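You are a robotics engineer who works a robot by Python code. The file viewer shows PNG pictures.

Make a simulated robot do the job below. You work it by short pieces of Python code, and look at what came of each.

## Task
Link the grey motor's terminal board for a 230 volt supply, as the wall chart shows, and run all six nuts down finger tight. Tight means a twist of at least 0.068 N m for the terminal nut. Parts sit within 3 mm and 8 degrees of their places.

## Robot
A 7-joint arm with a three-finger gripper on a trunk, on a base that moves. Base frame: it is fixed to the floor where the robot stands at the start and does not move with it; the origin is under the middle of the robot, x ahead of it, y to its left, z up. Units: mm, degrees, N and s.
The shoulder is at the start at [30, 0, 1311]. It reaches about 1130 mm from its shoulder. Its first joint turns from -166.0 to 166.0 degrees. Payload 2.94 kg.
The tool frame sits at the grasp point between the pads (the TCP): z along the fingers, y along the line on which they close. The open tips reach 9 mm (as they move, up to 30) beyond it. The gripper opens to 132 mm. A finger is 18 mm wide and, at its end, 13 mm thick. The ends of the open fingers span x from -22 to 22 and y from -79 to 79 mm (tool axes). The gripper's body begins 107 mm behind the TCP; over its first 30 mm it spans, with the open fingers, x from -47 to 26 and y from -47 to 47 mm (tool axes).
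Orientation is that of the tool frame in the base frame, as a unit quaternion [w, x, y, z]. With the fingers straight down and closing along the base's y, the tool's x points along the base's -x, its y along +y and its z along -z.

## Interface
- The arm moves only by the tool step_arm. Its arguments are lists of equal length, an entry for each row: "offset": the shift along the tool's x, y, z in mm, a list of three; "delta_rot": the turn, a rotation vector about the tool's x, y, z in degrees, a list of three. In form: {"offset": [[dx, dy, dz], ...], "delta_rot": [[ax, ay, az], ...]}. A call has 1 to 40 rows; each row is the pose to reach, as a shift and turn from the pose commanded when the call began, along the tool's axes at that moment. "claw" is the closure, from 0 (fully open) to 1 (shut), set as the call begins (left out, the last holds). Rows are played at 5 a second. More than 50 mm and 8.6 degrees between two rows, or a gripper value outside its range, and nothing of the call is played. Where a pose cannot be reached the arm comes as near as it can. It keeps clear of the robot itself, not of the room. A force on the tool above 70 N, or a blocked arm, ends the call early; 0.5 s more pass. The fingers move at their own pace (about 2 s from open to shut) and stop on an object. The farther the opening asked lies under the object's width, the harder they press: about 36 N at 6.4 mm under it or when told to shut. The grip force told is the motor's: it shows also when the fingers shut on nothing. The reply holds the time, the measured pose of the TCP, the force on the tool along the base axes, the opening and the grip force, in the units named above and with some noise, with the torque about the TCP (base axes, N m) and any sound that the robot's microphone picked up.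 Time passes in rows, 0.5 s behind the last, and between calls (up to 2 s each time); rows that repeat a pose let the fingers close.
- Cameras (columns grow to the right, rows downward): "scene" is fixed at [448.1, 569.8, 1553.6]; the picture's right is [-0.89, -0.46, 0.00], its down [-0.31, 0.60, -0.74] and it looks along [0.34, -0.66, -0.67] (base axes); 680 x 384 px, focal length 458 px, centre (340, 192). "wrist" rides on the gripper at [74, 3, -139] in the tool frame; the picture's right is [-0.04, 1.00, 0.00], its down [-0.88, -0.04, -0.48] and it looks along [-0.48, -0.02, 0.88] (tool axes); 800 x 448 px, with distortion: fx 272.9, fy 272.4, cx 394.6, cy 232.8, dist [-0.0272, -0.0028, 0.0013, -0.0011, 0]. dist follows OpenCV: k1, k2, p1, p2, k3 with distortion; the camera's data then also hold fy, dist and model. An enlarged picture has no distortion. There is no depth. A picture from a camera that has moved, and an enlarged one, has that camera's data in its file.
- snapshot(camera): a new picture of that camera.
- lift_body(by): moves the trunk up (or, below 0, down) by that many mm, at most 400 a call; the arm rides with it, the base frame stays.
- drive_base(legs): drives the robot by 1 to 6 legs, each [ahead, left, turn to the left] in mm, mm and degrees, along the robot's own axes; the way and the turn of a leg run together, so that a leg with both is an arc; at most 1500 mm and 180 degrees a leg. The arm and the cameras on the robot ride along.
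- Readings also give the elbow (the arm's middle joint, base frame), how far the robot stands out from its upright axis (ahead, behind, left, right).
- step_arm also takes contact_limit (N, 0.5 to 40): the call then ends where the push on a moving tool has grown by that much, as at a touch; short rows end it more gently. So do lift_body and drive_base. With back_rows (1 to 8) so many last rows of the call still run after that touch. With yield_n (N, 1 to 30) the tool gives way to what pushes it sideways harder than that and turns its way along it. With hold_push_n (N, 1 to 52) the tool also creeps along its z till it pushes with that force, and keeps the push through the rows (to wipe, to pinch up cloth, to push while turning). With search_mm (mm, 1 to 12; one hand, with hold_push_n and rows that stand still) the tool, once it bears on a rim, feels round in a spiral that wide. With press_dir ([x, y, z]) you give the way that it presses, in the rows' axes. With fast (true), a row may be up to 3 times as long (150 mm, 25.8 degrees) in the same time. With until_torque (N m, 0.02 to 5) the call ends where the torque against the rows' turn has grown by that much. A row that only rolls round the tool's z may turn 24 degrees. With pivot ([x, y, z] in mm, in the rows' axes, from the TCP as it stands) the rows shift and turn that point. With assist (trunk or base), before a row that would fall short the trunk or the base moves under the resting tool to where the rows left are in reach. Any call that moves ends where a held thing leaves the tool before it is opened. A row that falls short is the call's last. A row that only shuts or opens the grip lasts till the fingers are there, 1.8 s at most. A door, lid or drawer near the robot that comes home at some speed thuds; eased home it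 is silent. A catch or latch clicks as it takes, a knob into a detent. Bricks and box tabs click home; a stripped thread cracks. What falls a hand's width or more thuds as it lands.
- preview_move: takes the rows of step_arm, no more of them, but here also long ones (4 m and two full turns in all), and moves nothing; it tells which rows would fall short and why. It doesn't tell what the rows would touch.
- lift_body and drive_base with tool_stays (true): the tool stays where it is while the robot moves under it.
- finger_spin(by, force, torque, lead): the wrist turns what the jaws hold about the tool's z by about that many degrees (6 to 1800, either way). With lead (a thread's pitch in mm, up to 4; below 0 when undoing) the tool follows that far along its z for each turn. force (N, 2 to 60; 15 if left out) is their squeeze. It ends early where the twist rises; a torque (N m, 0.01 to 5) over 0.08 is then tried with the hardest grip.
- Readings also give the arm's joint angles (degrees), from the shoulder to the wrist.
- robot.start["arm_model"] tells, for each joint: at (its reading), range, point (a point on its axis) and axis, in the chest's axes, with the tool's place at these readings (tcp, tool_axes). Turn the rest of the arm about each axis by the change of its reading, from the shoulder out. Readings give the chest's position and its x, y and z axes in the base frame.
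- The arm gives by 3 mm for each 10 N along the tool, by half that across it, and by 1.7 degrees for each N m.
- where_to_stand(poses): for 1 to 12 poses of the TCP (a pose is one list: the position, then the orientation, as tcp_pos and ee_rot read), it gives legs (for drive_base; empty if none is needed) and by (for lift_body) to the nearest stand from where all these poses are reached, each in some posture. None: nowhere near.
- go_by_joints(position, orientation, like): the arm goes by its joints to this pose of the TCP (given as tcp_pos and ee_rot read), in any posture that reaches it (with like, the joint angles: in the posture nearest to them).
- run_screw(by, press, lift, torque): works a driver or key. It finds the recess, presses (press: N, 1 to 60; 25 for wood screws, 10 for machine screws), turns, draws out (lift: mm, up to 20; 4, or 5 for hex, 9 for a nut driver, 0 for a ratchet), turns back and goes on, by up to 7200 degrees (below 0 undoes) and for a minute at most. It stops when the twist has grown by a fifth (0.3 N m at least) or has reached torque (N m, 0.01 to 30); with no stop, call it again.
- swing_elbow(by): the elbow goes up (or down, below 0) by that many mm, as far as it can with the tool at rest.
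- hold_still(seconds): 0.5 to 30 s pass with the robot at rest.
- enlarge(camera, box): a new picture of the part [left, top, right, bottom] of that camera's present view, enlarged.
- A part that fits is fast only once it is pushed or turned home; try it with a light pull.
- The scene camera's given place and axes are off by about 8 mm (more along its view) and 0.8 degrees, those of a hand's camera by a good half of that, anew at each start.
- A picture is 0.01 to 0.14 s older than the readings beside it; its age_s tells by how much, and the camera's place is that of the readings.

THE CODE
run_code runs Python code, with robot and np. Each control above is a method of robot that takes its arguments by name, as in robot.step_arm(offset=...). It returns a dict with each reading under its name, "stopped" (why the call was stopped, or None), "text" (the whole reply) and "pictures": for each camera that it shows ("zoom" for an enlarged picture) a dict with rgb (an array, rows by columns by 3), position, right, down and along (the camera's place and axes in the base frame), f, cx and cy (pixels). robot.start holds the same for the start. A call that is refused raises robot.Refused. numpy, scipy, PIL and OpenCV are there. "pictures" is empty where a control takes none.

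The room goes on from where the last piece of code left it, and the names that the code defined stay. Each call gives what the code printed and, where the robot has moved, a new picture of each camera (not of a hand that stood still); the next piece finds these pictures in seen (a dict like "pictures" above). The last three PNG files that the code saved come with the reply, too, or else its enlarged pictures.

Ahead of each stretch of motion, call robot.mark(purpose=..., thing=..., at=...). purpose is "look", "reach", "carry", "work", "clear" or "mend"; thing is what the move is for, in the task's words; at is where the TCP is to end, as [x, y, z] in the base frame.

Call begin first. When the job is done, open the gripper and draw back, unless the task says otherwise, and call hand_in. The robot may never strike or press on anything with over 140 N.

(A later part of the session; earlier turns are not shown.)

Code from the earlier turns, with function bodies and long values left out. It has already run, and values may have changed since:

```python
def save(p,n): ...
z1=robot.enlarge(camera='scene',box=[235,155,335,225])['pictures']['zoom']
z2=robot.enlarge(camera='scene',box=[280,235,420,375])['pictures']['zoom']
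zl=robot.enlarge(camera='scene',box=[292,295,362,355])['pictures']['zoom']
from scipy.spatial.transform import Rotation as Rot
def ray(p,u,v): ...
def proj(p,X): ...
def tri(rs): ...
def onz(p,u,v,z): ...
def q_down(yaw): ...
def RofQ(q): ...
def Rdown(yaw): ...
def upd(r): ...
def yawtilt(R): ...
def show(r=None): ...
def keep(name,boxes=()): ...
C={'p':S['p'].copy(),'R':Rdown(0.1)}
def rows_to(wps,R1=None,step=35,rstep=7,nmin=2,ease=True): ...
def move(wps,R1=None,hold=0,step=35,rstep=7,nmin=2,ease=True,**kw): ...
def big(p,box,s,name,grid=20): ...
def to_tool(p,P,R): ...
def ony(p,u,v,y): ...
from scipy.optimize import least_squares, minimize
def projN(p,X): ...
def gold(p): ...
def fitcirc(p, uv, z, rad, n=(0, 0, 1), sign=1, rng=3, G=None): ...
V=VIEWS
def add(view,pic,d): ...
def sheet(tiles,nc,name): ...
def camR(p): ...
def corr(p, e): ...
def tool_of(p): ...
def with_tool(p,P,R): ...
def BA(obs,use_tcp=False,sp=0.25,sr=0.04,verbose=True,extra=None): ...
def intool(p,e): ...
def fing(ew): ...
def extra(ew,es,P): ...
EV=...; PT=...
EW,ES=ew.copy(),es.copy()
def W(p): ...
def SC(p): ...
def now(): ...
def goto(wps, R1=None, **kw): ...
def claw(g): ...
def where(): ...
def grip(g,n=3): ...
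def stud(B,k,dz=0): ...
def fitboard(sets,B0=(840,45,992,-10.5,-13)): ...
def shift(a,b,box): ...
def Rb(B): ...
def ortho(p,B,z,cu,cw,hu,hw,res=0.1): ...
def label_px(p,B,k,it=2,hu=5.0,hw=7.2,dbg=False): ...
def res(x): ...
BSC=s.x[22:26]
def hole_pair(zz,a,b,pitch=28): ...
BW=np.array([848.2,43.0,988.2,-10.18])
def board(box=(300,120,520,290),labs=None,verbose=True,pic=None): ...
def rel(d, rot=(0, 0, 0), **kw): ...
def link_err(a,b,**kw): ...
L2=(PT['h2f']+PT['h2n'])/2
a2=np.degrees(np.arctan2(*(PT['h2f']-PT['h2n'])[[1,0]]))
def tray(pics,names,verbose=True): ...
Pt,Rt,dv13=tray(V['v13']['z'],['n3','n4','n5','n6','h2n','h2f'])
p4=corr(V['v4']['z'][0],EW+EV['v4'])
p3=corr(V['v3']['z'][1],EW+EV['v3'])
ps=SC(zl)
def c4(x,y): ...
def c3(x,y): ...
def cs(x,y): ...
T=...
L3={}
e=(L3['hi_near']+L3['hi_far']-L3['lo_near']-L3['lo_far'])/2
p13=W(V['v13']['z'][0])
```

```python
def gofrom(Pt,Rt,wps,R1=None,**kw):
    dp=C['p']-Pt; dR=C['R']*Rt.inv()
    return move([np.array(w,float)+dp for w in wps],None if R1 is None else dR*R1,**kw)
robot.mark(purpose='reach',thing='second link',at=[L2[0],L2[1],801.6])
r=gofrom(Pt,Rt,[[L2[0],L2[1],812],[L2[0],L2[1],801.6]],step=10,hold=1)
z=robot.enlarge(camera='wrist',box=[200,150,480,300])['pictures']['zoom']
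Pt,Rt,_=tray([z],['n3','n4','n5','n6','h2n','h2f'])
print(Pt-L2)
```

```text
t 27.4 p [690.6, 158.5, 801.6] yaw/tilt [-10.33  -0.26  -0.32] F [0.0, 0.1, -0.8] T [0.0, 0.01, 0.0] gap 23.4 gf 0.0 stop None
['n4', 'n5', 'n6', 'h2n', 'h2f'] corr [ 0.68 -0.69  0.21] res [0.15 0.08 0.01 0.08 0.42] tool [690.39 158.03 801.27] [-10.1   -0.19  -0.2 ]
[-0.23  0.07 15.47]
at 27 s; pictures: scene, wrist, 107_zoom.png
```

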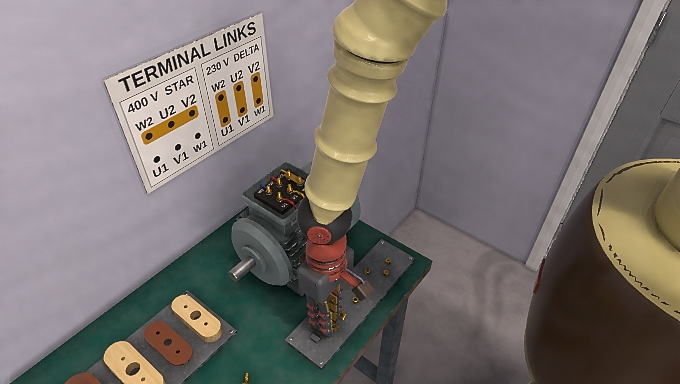

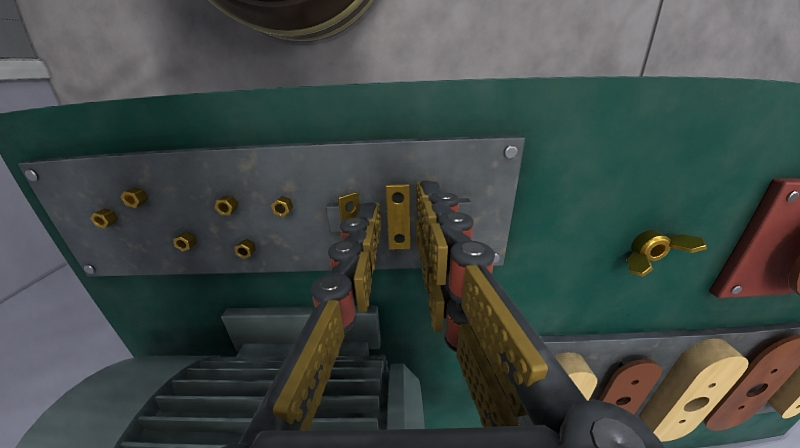

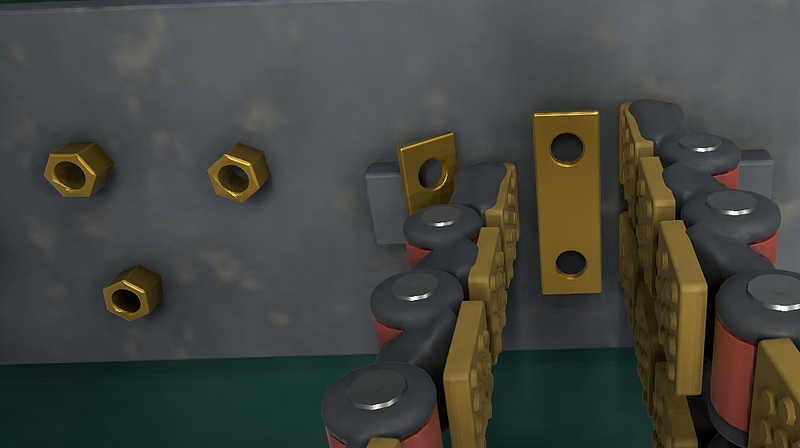

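```python
r=grip(9.5,2)
assert 12.5<r['finger_gap']<15
tgt=(stud(BW,'U2')+stud(BW,'V1'))/2; print(tgt)
robot.mark(purpose='carry',thing='second link',at=[tgt[0],tgt[1],1016])
r=gofrom(Pt,Rt,[[690.4,158,840],[698,150,960],[735,118,1030],[815,58,1036],[tgt[0],tgt[1],1016]],Rdown(-10.18),step=42,hold=2)
v=keep('v14',[('wrist',[335,160,465,270])])
d,ang=link_err('V1','U2',box=(320,135,480,250))
```

```text
t 28.7 p [690.4, 159.1, 802.1] yaw/tilt [-10.33  -0.03  -0.34] F [0.0, -0.5, 0.4] T [0.0, 0.0, 0.0] gap 14.1 gf 17.0 stop None
[848.2  43.  988.2]
t 31.9 p [847.9, 43.4, 1016.7] yaw/tilt [-10.1    0.23  -0.02] F [-0.2, -0.6, 0.5] T [0.0, -0.01, 0.01] gap 14.1 gf 17.0 stop None
labels ['W1', 'V1', 'U1'] B [848.14  44.73 987.26 -10.18] res mm 0.006520061219635766
studs [14.86  0.49 28.64] [-13.14   0.46  28.71] delta [ 0.61  0.57 11.63] ang 0.14
at 32 s; pictures: scene, wrist, 112_zoom.png, 113_zoom.png
```

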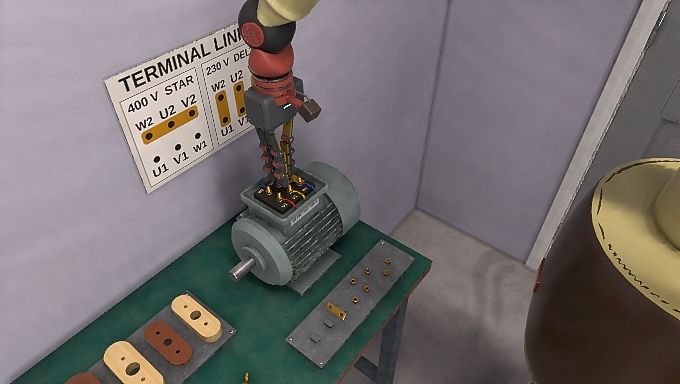

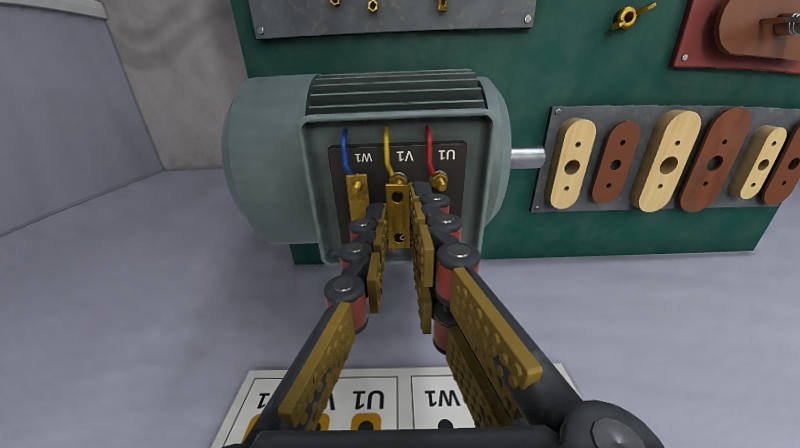

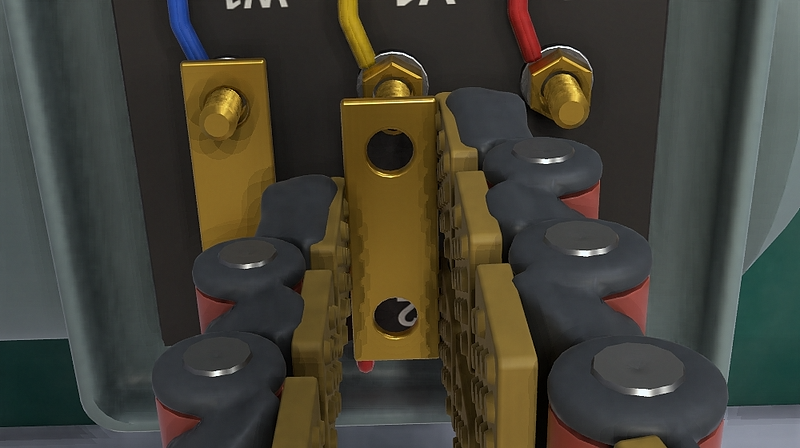

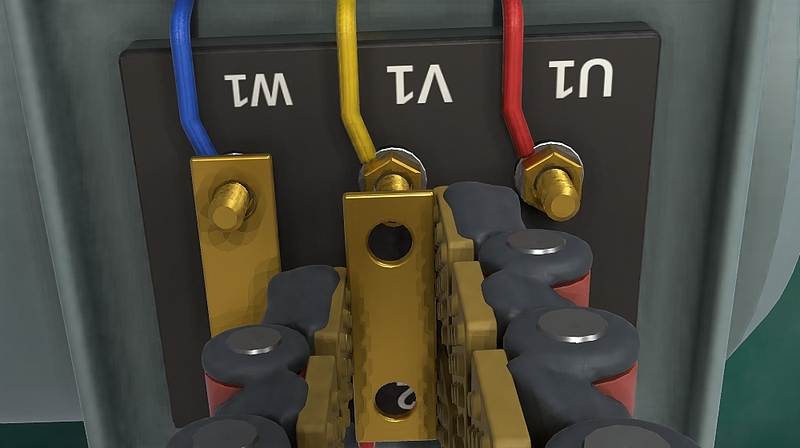

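```python
s_=shift(V['v8']['z'][0],V['v14']['z'][0],(345,95,435,126)); print('link shift px',s_)
print([onz(intool(V['v14']['z'][0],EW),u,v,17) for u,v in[(389.75,148.4),(389.75+s_[0],148.4+s_[1])]])
r=rel([d[0],d[1],d[2]-3.0],(0,0,ang),step=8,hold=1)
d,ang=link_err('V1','U2',box=(320,135,480,250))
if np.hypot(d[0],d[1])<0.7:
    r=move([C['p']+C['R'].apply([d[0],d[1],1.0]),C['p']+C['R'].apply([d[0],d[1],d[2]+8.3])],step=3.5,contact_limit=5)
    d,ang=link_err('V1','U2',box=(320,135,480,250))
```

```text
link shift px [-1.44  0.6 ]
[array([14.27, -0.11, 17.  ]), array([14.18, -0.33, 17.  ])]
t 32.9 p [848.5, 43.0, 1007.7] yaw/tilt [-10.1    0.23  -0.02] F [-0.2, 0.6, 0.3] T [0.05, -0.03, -0.01] gap 14.1 gf 17.1 stop None
labels ['W1', 'V1', 'U1'] B [847.75  43.46 988.21 -10.12] res mm 0.008579354151198896
studs [14.84  0.19 19.81] [-13.16   0.17  19.84] delta [0.59 0.27 2.78] ang 0.13
t 34.4 p [846.9, 41.9, 995.1] yaw/tilt [-10.1    0.11  -0.01] F [0.6, 0.1, 0.9] T [-0.01, -0.01, 0.03] gap 14.1 gf 16.8 stop None
labels ['W1', 'V1', 'U1'] B [848.31  44.2  988.23 -10.2 ] res mm 0.011845533993261876
studs [13.5   0.09  7.78] [-14.5    0.06   7.86] delta [-0.75  0.17 -9.22] ang 0.14
at 34 s; pictures: scene, wrist, 116_zoom.png, 118_zoom.png
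```

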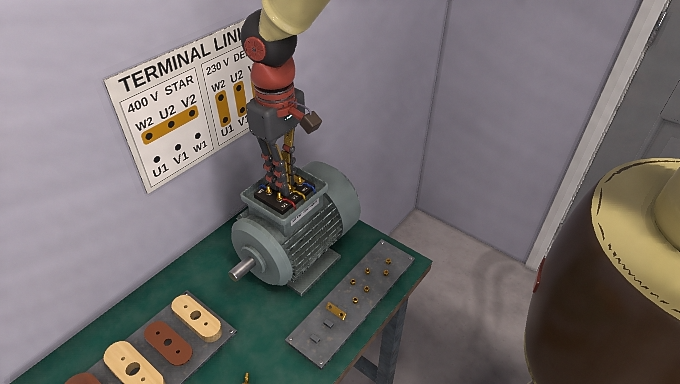

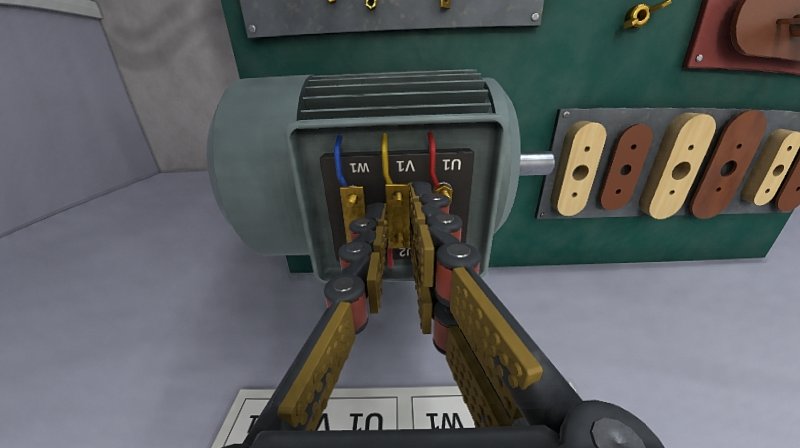

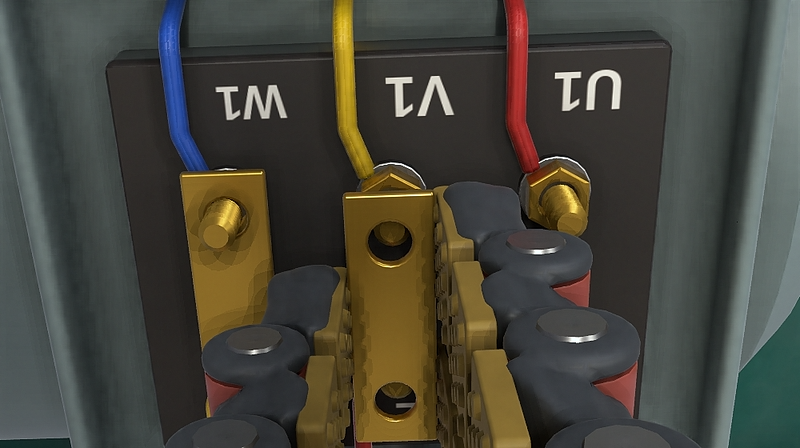

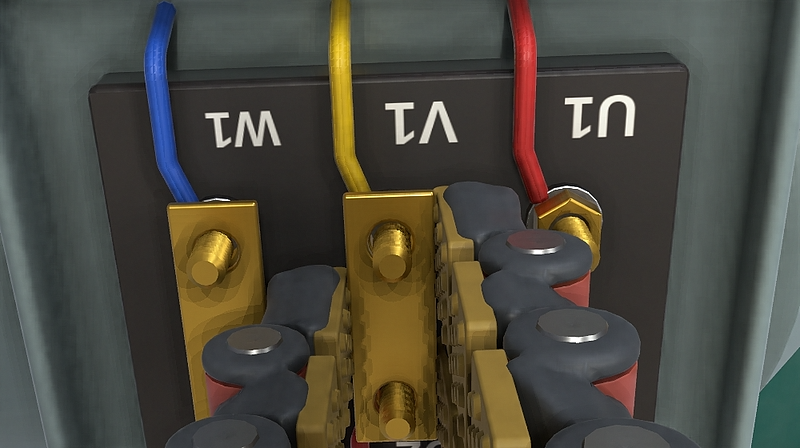

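```python
RU=Rot.from_euler('z',-10.2,degrees=True)
def UW(X): return RU.inv().apply(np.array(X)-[L2[0],L2[1],0])
def XY(u,w,z): return RU.apply([u,w,z])+[L2[0],L2[1],0]
print('foot',UW(onz(SC(z2),207,153,778)),UW(onz(SC(z2),314,55,778)))
robot.mark(purpose='clear',thing='second link',at=[848,43,1024])
r=grip(17,2)
r=move([C['p']+[0,0,28]],step=14,ease=False)
v=keep('v15',[('wrist',[320,120,480,235])])
t3=XY(6.4,-29.7-8,826); print(t3)
robot.mark(purpose='reach',thing='third link',at=t3.tolist())
r=goto([[800,65,1045],[715,108,1020],[693,118,910],t3],Rdown(-99.6),claw=claw(55),step=42,rstep=8.2,hold=1)
where()
v=keep('v16',[('wrist',[290,60,510,200]),('wrist',[320,150,480,330]),('scene',[295,275,375,345])])
```

```text
foot [ 91.69 -25.24 778.  ] [  87.35 -148.13  778.  ]
t 35.4 p [848.3, 45.0, 995.9] yaw/tilt [-10.1    0.1   -0.12] F [0.4, -0.3, 0.4] T [0.01, 0.0, 0.03] gap 17.2 gf 0.1 stop None
t 36.9 p [847.8, 43.9, 1024.5] yaw/tilt [-10.1    0.1   -0.12] F [-0.4, 0.5, -0.1] T [0.0, 0.03, 0.04] gap 17.2 gf 0.1 stop None
[690.24 119.72 826.  ]
t 41.1 p [689.0, 120.3, 825.2] yaw/tilt [-99.82   0.26   0.22] F [0.4, -0.2, 0.3] T [-0.02, 0.02, 0.02] gap 55.1 gf 0.1 stop None
cam-derived [688.93 119.86 825.4 ] [-99.91   0.2    0.16] cmd [687.62 117.78 824.73] [-99.68   0.16   0.2 ]
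at 41 s; pictures: scene, wrist, 128_zoom.png, 129_zoom.png, 130_zoom.png
```

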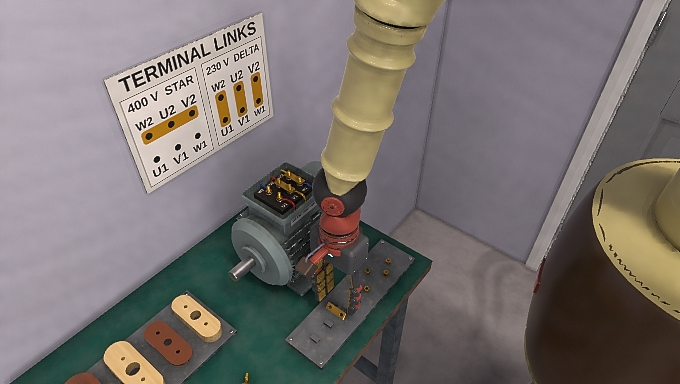

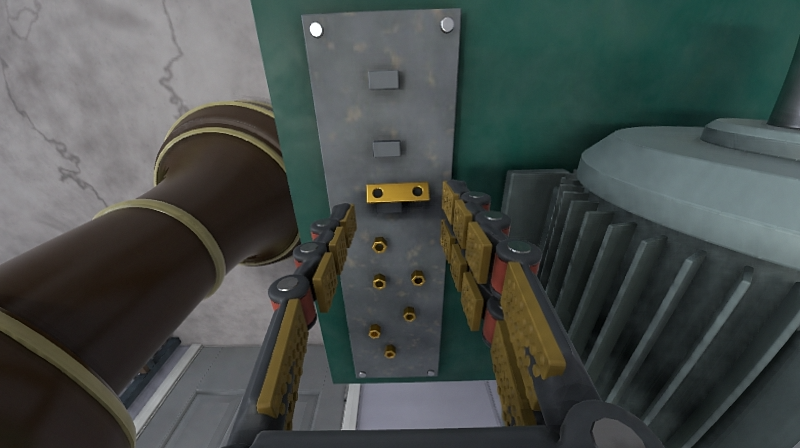

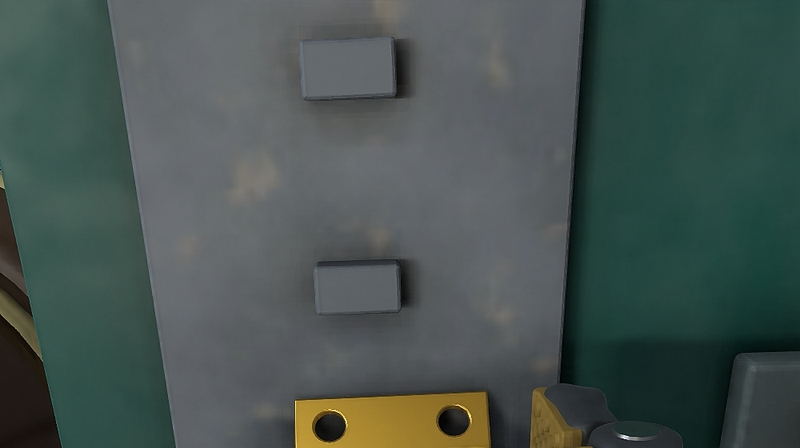

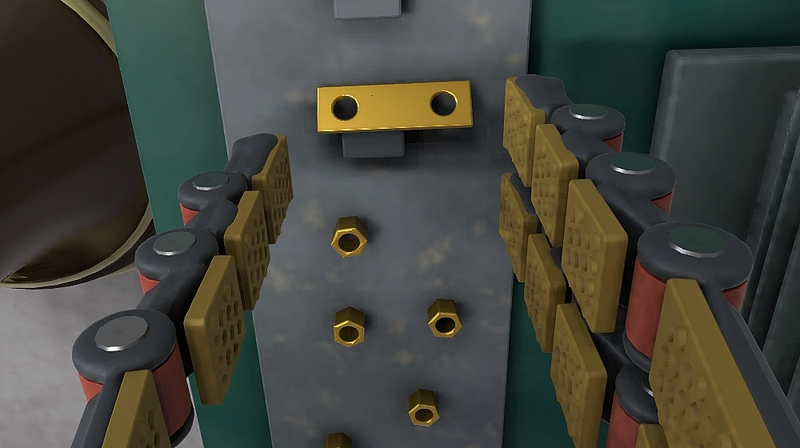

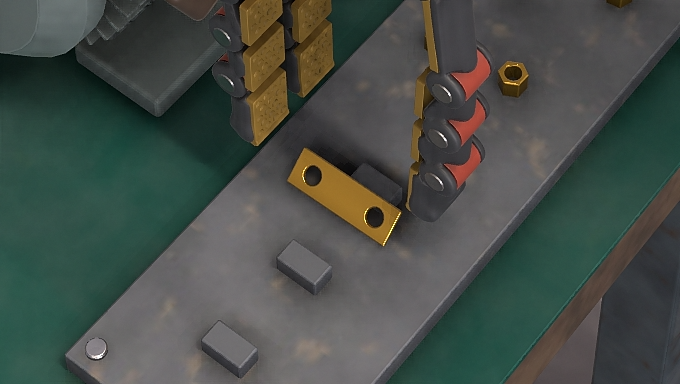

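```python
za=robot.enlarge(camera='wrist',box=[290,10,470,110])['pictures']['zoom']
zb=robot.enlarge(camera='wrist',box=[320,170,470,260])['pictures']['zoom']
Pt,Rt,dv=tray([V['v16']['z'][1],za],['n3','n4','n5','n6','s3','s4'])
p=W(zb); p['position']=p['position']+dv
for k in L3: print(k,projN(p,L3[k])[0])
print(fitcirc(p,projN(p,L3['hole_near'])[0],782.2,3.6,n=(0.117,0.65,0.75),rng=6)[0],fitcirc(p,projN(p,L3['hole_far'])[0],782.2,3.6,n=(0.117,0.65,0.75),rng=6)[0])
big(zb,(100,30,720,330),2,'a.png')
```

```text
['n3', 'n4', 'n5', 'n6', 's3', 's4'] corr [1.45 0.37 0.46] res [0.13 0.07 0.06 0.07 0.14 0.48] tool [690.37 120.22 825.86] [-99.91   0.2    0.16]
hi_near [260.19 162.18]
lo_near [259.17  75.16]
hi_far [567.19 149.9 ]
lo_far [561.89  60.5 ]
hole_near [313.67 114.79]
hole_far [511.38 106.33]
blk_near [315.88 212.58]
blk_far [429.16 210.11]
[312.89 115.69] [511.66 106.35]
at 41 s; pictures: a.png
```

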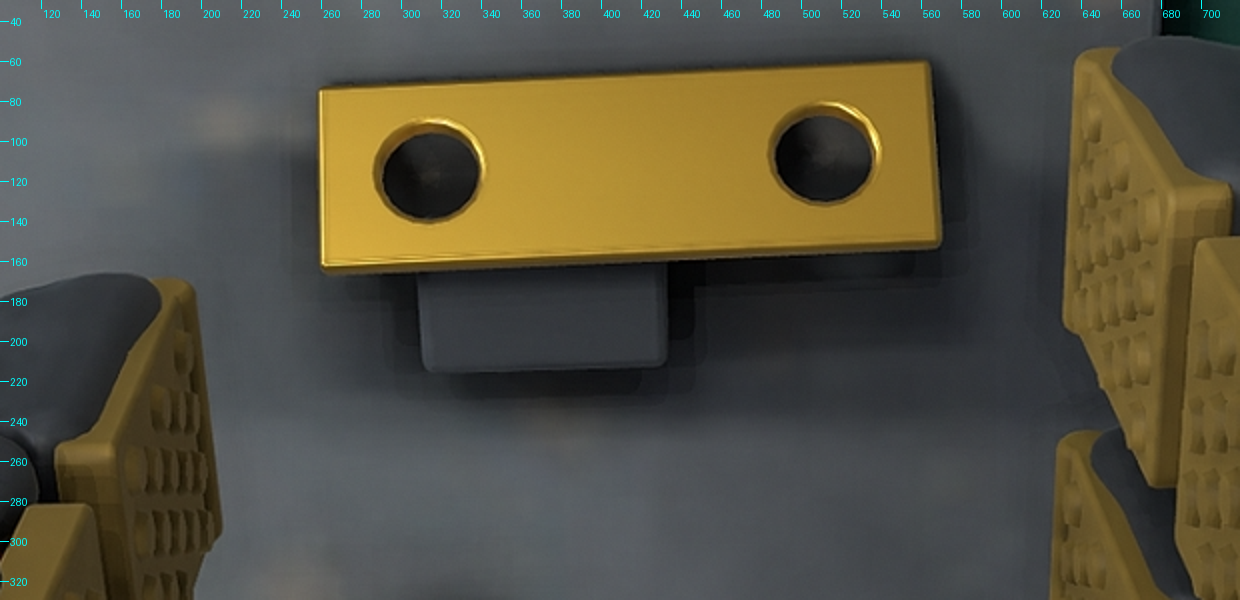

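```python
t=intool(zb,EW); g=27.55
print([ony(t,636,62,g),ony(t,631,188,g),ony(t,627,255,g),ony(t,197,180,-g),ony(t,210,292,-g)])
c3_=(L3['hole_near']+L3['hole_far'])/2; a3=np.degrees(np.arctan2(*(L3['hole_far']-L3['hole_near'])[[1,0]])); print(c3_,a3)
wdir=np.array([-np.sin(np.radians(a3)),np.cos(np.radians(a3)),0])
t3=c3_-0.65*wdir-8*wdir; t3[2]=798.4; print(t3)
robot.mark(purpose='reach',thing='third link',at=t3.tolist())
r=gofrom(Pt,Rt,[[t3[0],t3[1],812],t3],Rdown(a3-90),step=9,hold=1,contact_limit=6)
z=robot.enlarge(camera='wrist',box=[320,170,480,350])['pictures']['zoom']
za=robot.enlarge(camera='wrist',box=[280,10,480,130])['pictures']['zoom']
Pt,Rt,dv=tray([z,za],['n3','n4','n5','n6','s3','s4']); print(Pt-t3)
```

```text
[array([20.4 , 27.55, 22.07]), array([ 4.08, 27.55, 21.2 ]), array([-5.67, 27.55, 21.75]), array([  7.43, -27.55,  20.46]), array([ -8.6 , -27.55,  20.58])]
[691.72 127.66 782.22] -9.519153082069487
[690.29 119.13 798.4 ]
t 43.1 p [689.2, 120.0, 800.2] yaw/tilt [-99.57  -0.1   -0.24] F [0.4, -0.6, 0.2] T [0.01, 0.05, 0.0] gap 55.1 gf 0.0 stop stopped in row 6: the force on the tool changed by as much as was asked; the commanded pose now lies on the row's line, as far along as the tool got
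['n3', 'n4', 'n5', 'n6', 's3'] corr [ 2.98 -0.52  0.68] res [0.09 0.07 0.09 0.12 0.4 ] tool [690.66 120.27 800.38] [-99.54  -0.22   0.01]
[0.36 1.15 1.98]
at 43 s; pictures: scene, wrist, 135_zoom.png, 136_zoom.png
```

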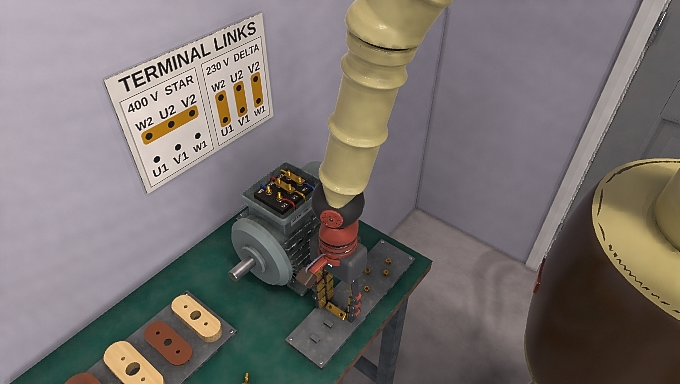

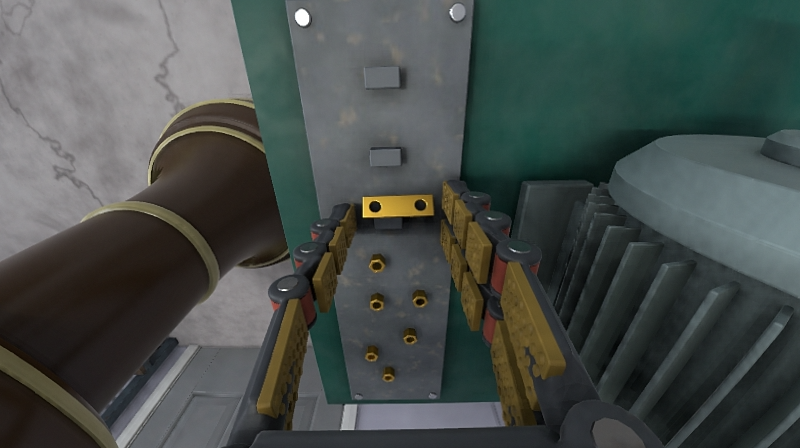

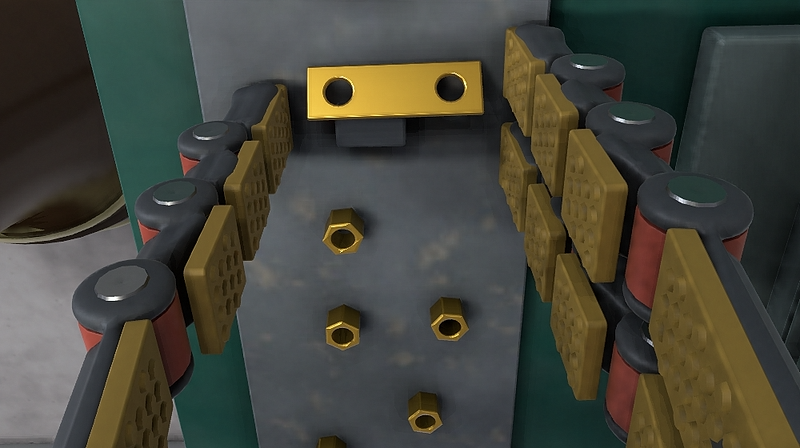

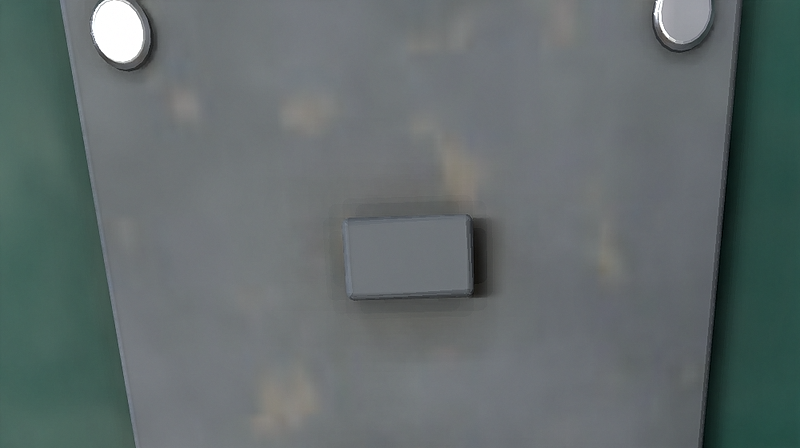

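```python
r=grip(40.8,2)
v=keep('v17',[('wrist',[330,170,470,250]),('scene',[305,285,365,335])])
```

```text
t 44.1 p [688.8, 119.9, 800.5] yaw/tilt [-99.66  -0.01  -0.16] F [-1.6, 2.5, 2.6] T [0.08, 0.01, 0.0] gap 43.5 gf 10.6 stop None
at 44 s; pictures: scene, wrist, 140_zoom.png, 141_zoom.png
```

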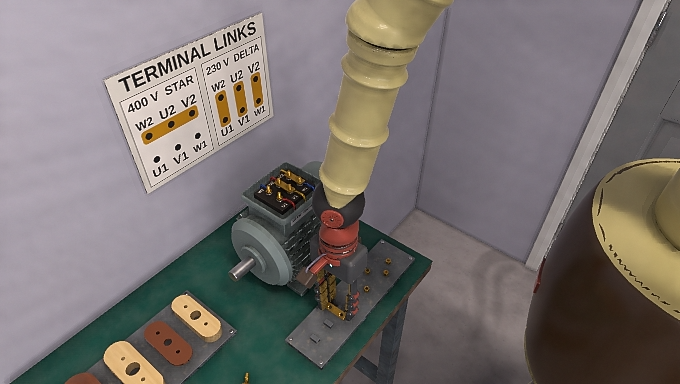

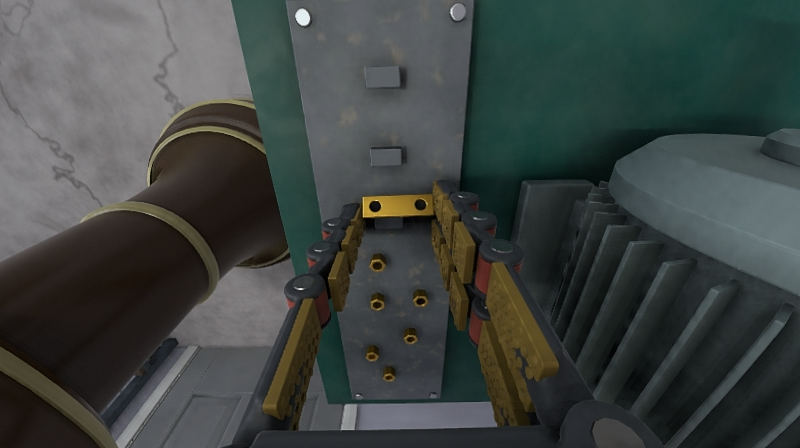

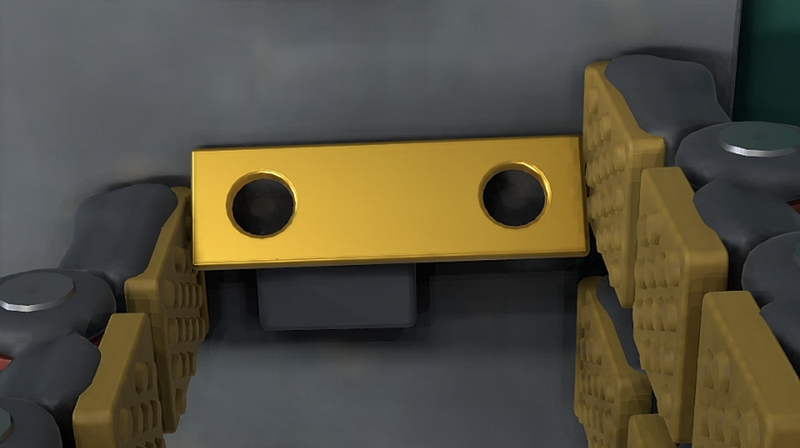

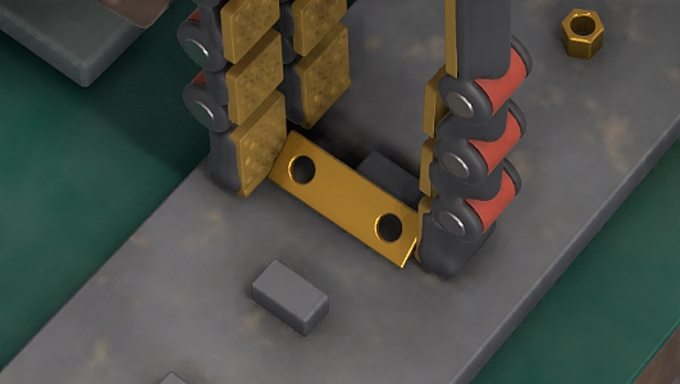

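```python
p0=C['p'].copy(); sft=RU.apply([-6.2,-10.3,0])
robot.mark(purpose='work',thing='third link',at=(Pt+sft+[0,0,2]).tolist())
r=move([p0+[0,0,9],p0+sft*0.3+[0,0,12],p0+sft+[0,0,11]],step=8)
z=robot.enlarge(camera='wrist',box=[330,170,470,250])
r=move([p0+sft+[0,0,1.8]],step=2,ease=False,contact_limit=16)
v=keep('v18',[('wrist',[330,170,470,250]),('scene',[305,285,365,335])])
```

```text
t 45.3 p [681.9, 110.9, 810.7] yaw/tilt [-99.66  -0.1   -0.24] F [0.8, 0.1, 0.2] T [0.01, 0.01, 0.0] gap 43.5 gf 10.6 stop None
t 46.7 p [681.6, 109.9, 802.2] yaw/tilt [-99.66  -0.01  -0.16] F [-2.0, -2.0, 3.8] T [-0.01, 0.0, -0.02] gap 43.5 gf 10.5 stop None
at 47 s; pictures: scene, wrist, 144_zoom.png, 147_zoom.png, 148_zoom.png
```

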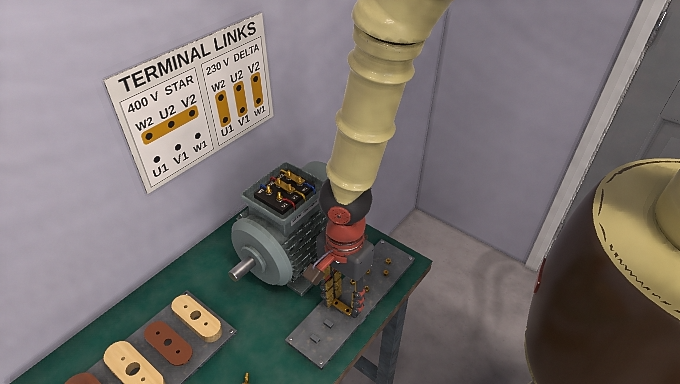

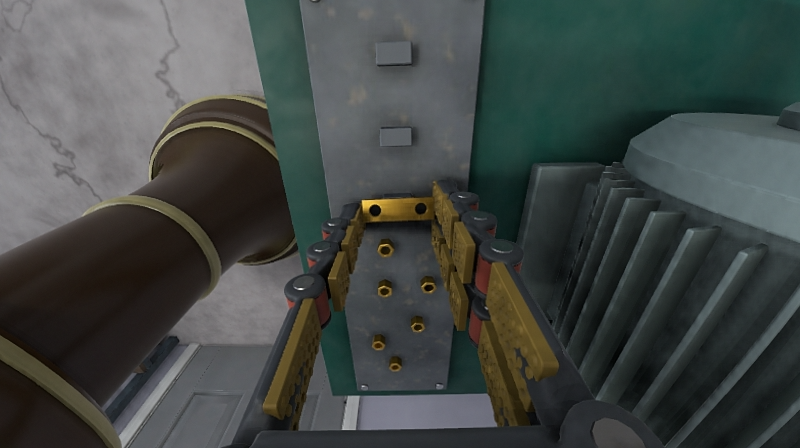

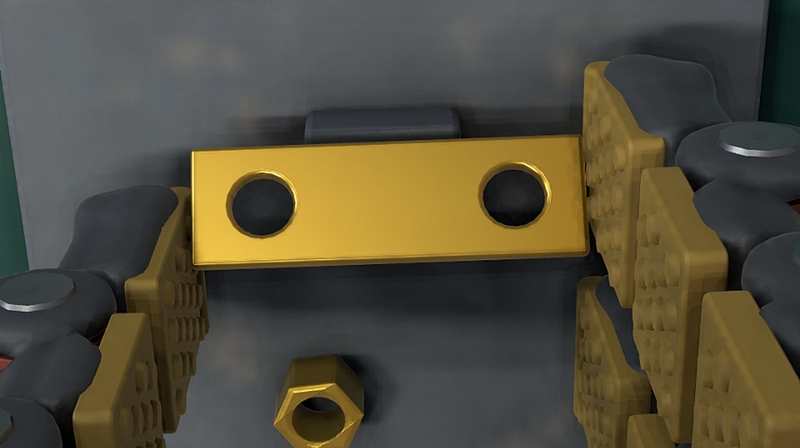

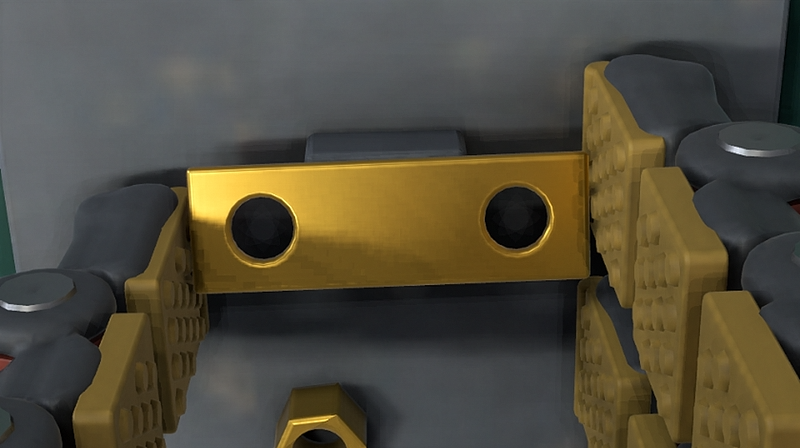

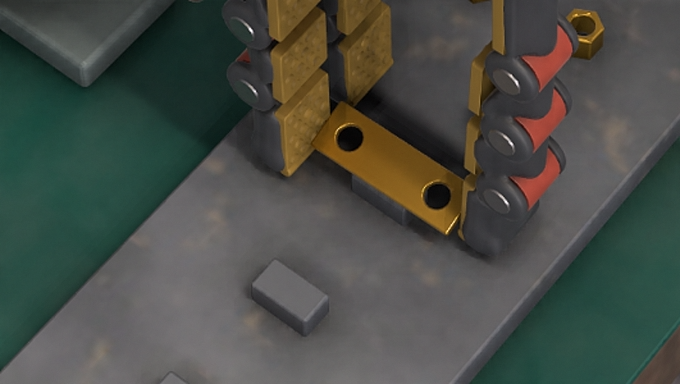

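```python
def link_pose(wz,sz,wc,scs,dv):
    p=W(wz); p['position']=p['position']+dv; q=SC(sz)
    # model: corners of the top face (lo=+w side, near=-u side) and hole centres
    M={'lo_near':(-21.7,6.8,0),'lo_far':(21.7,6.8,0),'hi_near':(-21.7,-6.8,0),'hi_far':(21.7,-6.8,0),'hn':(-14,0,-0.5),'hf':(14,0,-0.5)}
    def rs(x):
        R=RU*Rot.from_euler('xyz',x[3:6],degrees=True); r=[]
        for cam,D in((p,wc),(q,scs)):
            for k,uv in D.items():
                X=x[:3]+R.apply(M[k]); r+=list((projN(cam,X)[0]-uv)*np.linalg.norm(X-cam['position'])/cam['f'])
        return r
    s=least_squares(rs,np.r_[XY(0,-40,786),-15,0,0]); print('centre',s.x[:3],'uw',UW(s.x[:3]),'rot',s.x[3:],'rms',np.sqrt(np.mean(s.fun**2))); return s.x
z=robot.enlarge(camera='wrist',box=[320,170,480,350])['pictures']['zoom']
Pt,Rt,dv=tray([z],['n3','n4','n5','n6'])
big(V['v18']['z'][1],(290,80,490,250),5,'a.png')
x=link_pose(V['v18']['z'][0],V['v18']['z'][1],{'lo_near':(189,171),'lo_far':(585,154),'hi_near':(195,292),'hi_far':(588,276),'hn':(261,229),'hf':(517,221)},{'hi_far':(341,101),'lo_far':(315,143),'lo_near':(448,231),'hf':(349,137),'hn':(437,195)},dv)
```

```text
['n3', 'n4', 'n5', 'n6'] corr [ 0.67 -0.42 -0.2 ] res [0.02 0.05 0.02 0.01] tool [682.55 110.45 802.59] [-99.58  -0.12  -0.17]
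centre [683.5  116.12 787.08] uw [  0.4  -42.44 787.08] rot [-21.33   1.66   0.49] rms 0.3059408187435575
at 47 s; pictures: a.png
```

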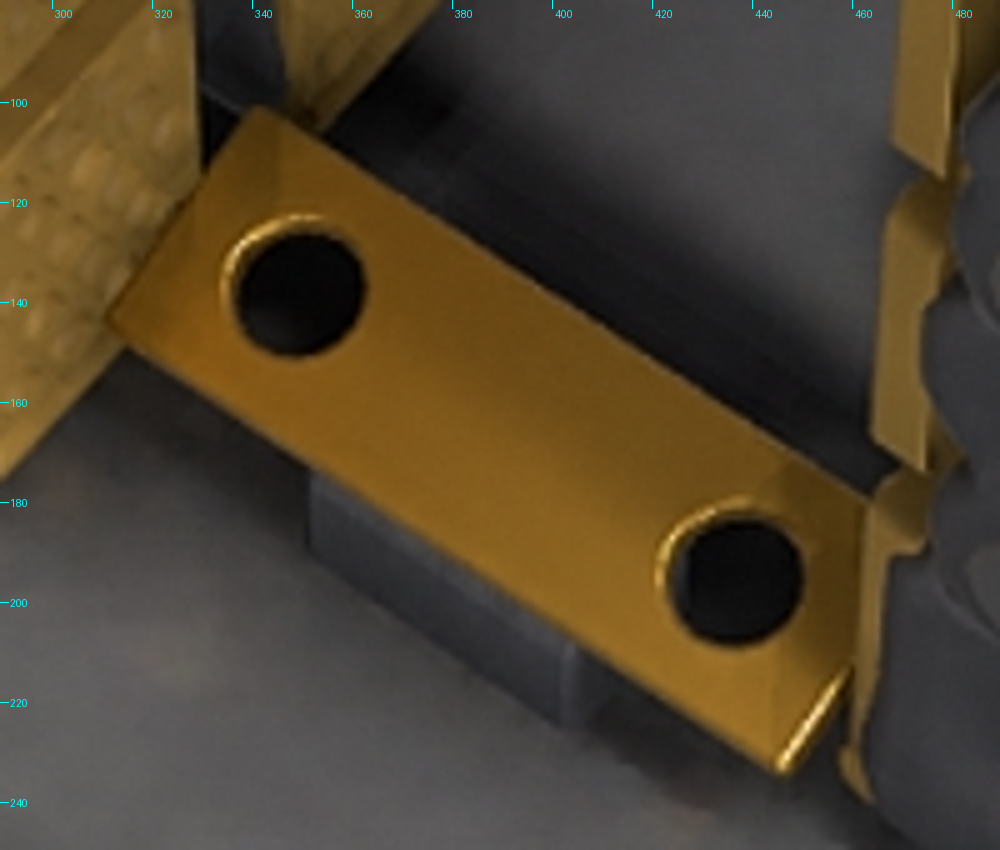

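```python
r=move([C['p']+RU.apply([0,1.8,-3.2])],step=1,ease=False,contact_limit=16)
v=keep('v19',[('wrist',[330,170,470,250]),('scene',[305,285,365,335])])
z=robot.enlarge(camera='wrist',box=[320,170,480,350])['pictures']['zoom']
Pt,Rt,dv=tray([z],['n3','n4','n5','n6'])
big(V['v19']['z'][1],(290,80,490,260),5,'a.png'); big(V['v19']['z'][0],(160,130,620,330),3,'b.png')
```

```text
t 48.0 p [681.3, 111.6, 798.4] yaw/tilt [-99.82  -0.01  -0.16] F [-1.0, -1.2, 5.1] T [-0.02, -0.01, 0.01] gap 43.5 gf 9.7 stop None
['n3', 'n4', 'n5', 'n6'] corr [ 0.77  0.28 -0.21] res [0.02 0.08 0.04 0.02] tool [682.99 111.98 799.8 ] [-99.61  -0.04  -0.2 ]
at 48 s; pictures: scene, wrist, a.png, b.png
```

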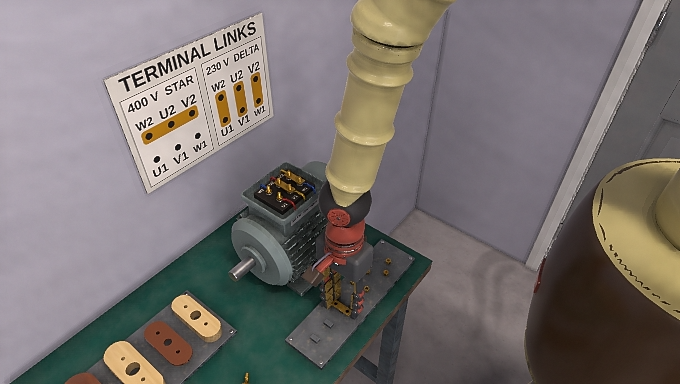

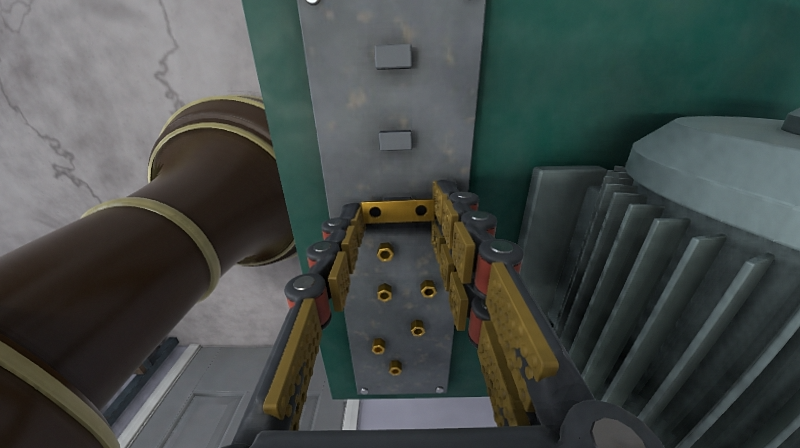

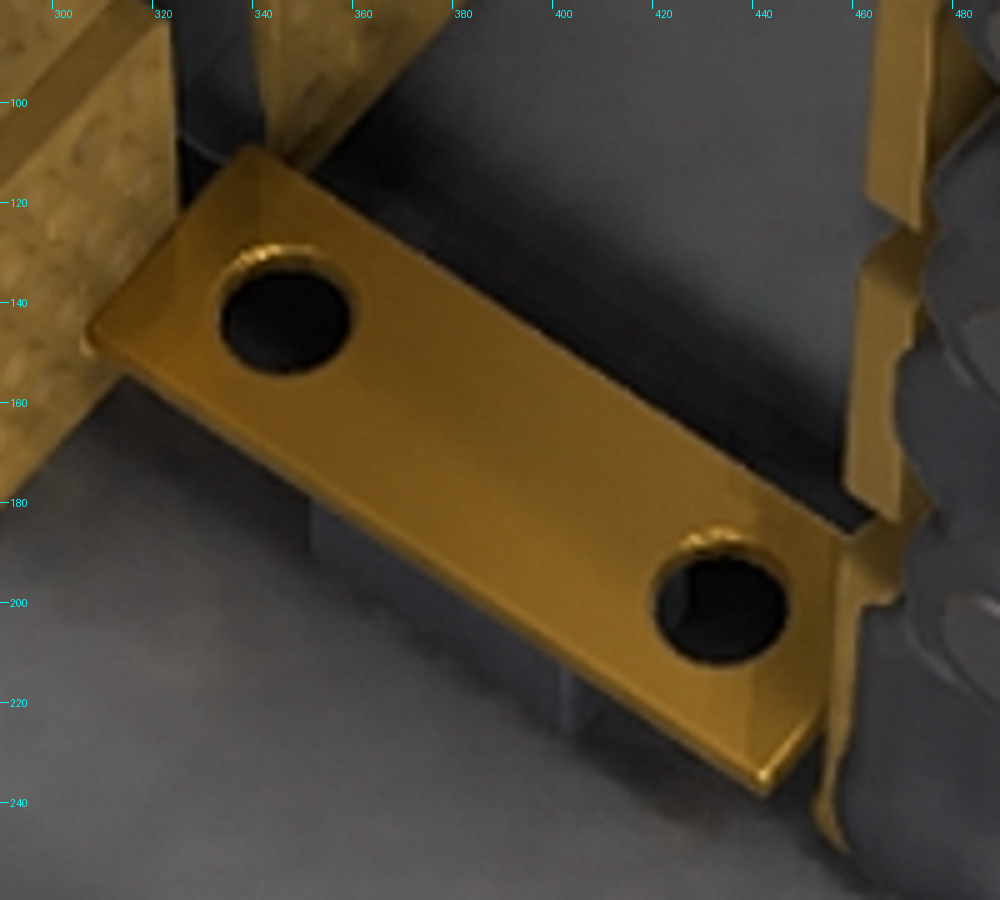

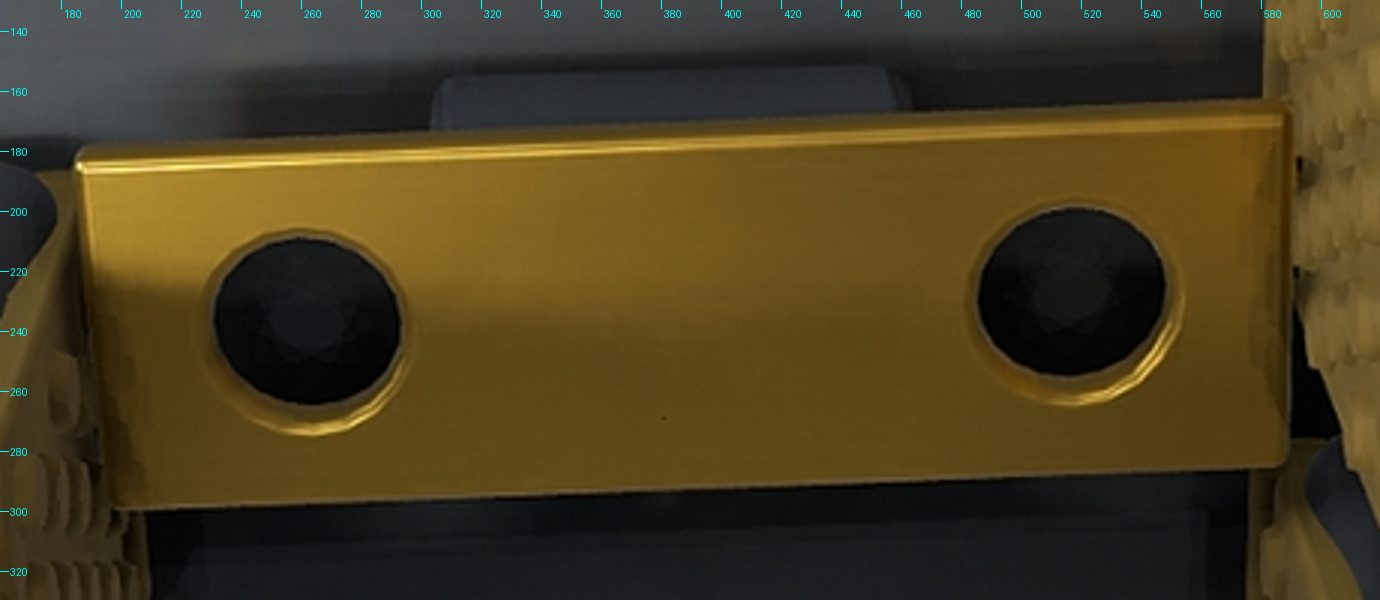

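```python
def cb(x,y): return (160+x/3-.5,130+y/3-.5)
def ca(x,y): return (290+x/5-.5,80+y/5-.5)
x=link_pose(V['v19']['z'][0],V['v19']['z'][1],{'lo_near':cb(82,165),'lo_far':cb(1285,118),'hi_near':cb(116,507),'hi_far':cb(1284,464),'hn':cb(308,325),'hf':cb(1073,295)},{'hi_far':ca(250,148),'lo_far':ca(90,328),'lo_near':ca(764,776),'hf':ca(286,315),'hn':ca(720,603)},dv)
HA,HB=hole_pair(V['v19']['z'][0],cb(307,321),cb(1072,291)); print(HA,HB)
print([Pt+Rt.apply(h) for h in (HA,HB)])
# wire heights near U1 and W2
Bv=board(pic=V['v12']['z'][0])[0]
def inB(B,X): return Rb(B).inv().apply(X-B[:3])
def Bcam(p,B):
    q=dict(p); q['position']=inB(B,p['position'])
    for k in('right','down','along'): q[k]=Rb(B).inv().apply(p[k])
    return q
a=Bcam(W(V['v12']['z'][0]),Bv); b=Bcam(SC(z1),BSC)
print(tri([ray(a,484,163),ray(b,351,245)]),tri([ray(a,490,62),ray(b,383,265)]))
print('rim',tri([ray(a,22,-5),ray(b,565,160)]))
```

```text
centre [683.92 117.05 785.62] uw [  0.65 -41.45 785.62] rot [-1.14  0.63  0.71] rms 0.10789734796289997
[  5.21 -14.01  14.96] [ 5.42 13.99 14.96]
[array([670.03, 119.4 , 784.83]), array([697.67, 114.94, 784.82])]
labels ['W1', 'V1', 'U1'] B [847.89  43.45 988.68 -10.21] res mm 0.005646265125246446
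(array([-26.1 ,  21.09, -16.18]), [0.06494390454809874, 0.0649439045481188]) (array([-42.42,  21.2 , -16.13]), [1.0787198025668905, 1.0787198025668767])
rim (array([-56.26, -57.89, -15.8 ]), [0.9554542044383034, 0.9554542044383382])
at 48 s; pictures: none, as the robot has not moved
```

```python
Rg=Rdown(-99.75); hc=(HA+HB)/2
tgt=(stud(BW,'U1')+stud(BW,'W2'))/2+[0,0,14]-Rg.apply(hc); print(tgt)
robot.mark(purpose='carry',thing='third link',at=tgt.tolist())
r=gofrom(Pt,Rt,[[683,112,840],[690,112,960],[730,104,1032],[815,74,1040],tgt],Rg,step=42,hold=2)
where()
v=keep('v20',[('wrist',[330,170,470,250]),('wrist',[320,150,480,330]),('scene',[245,160,325,220])])
```

```text
[ 852.26   65.32 1017.16]
t 51.3 p [850.4, 65.7, 1015.1] yaw/tilt [-99.57  -0.07   0.09] F [0.2, -0.5, 0.7] T [-0.02, 0.03, 0.0] gap 43.5 gf 9.4 stop None
cam-derived [ 851.05   66.7  1015.26] [-99.59  -0.09   0.17] cmd [ 850.87   66.07 1016.16] [-99.43   0.01   0.24]
at 51 s; pictures: scene, wrist, 160_zoom.png, 161_zoom.png, 162_zoom.png
```

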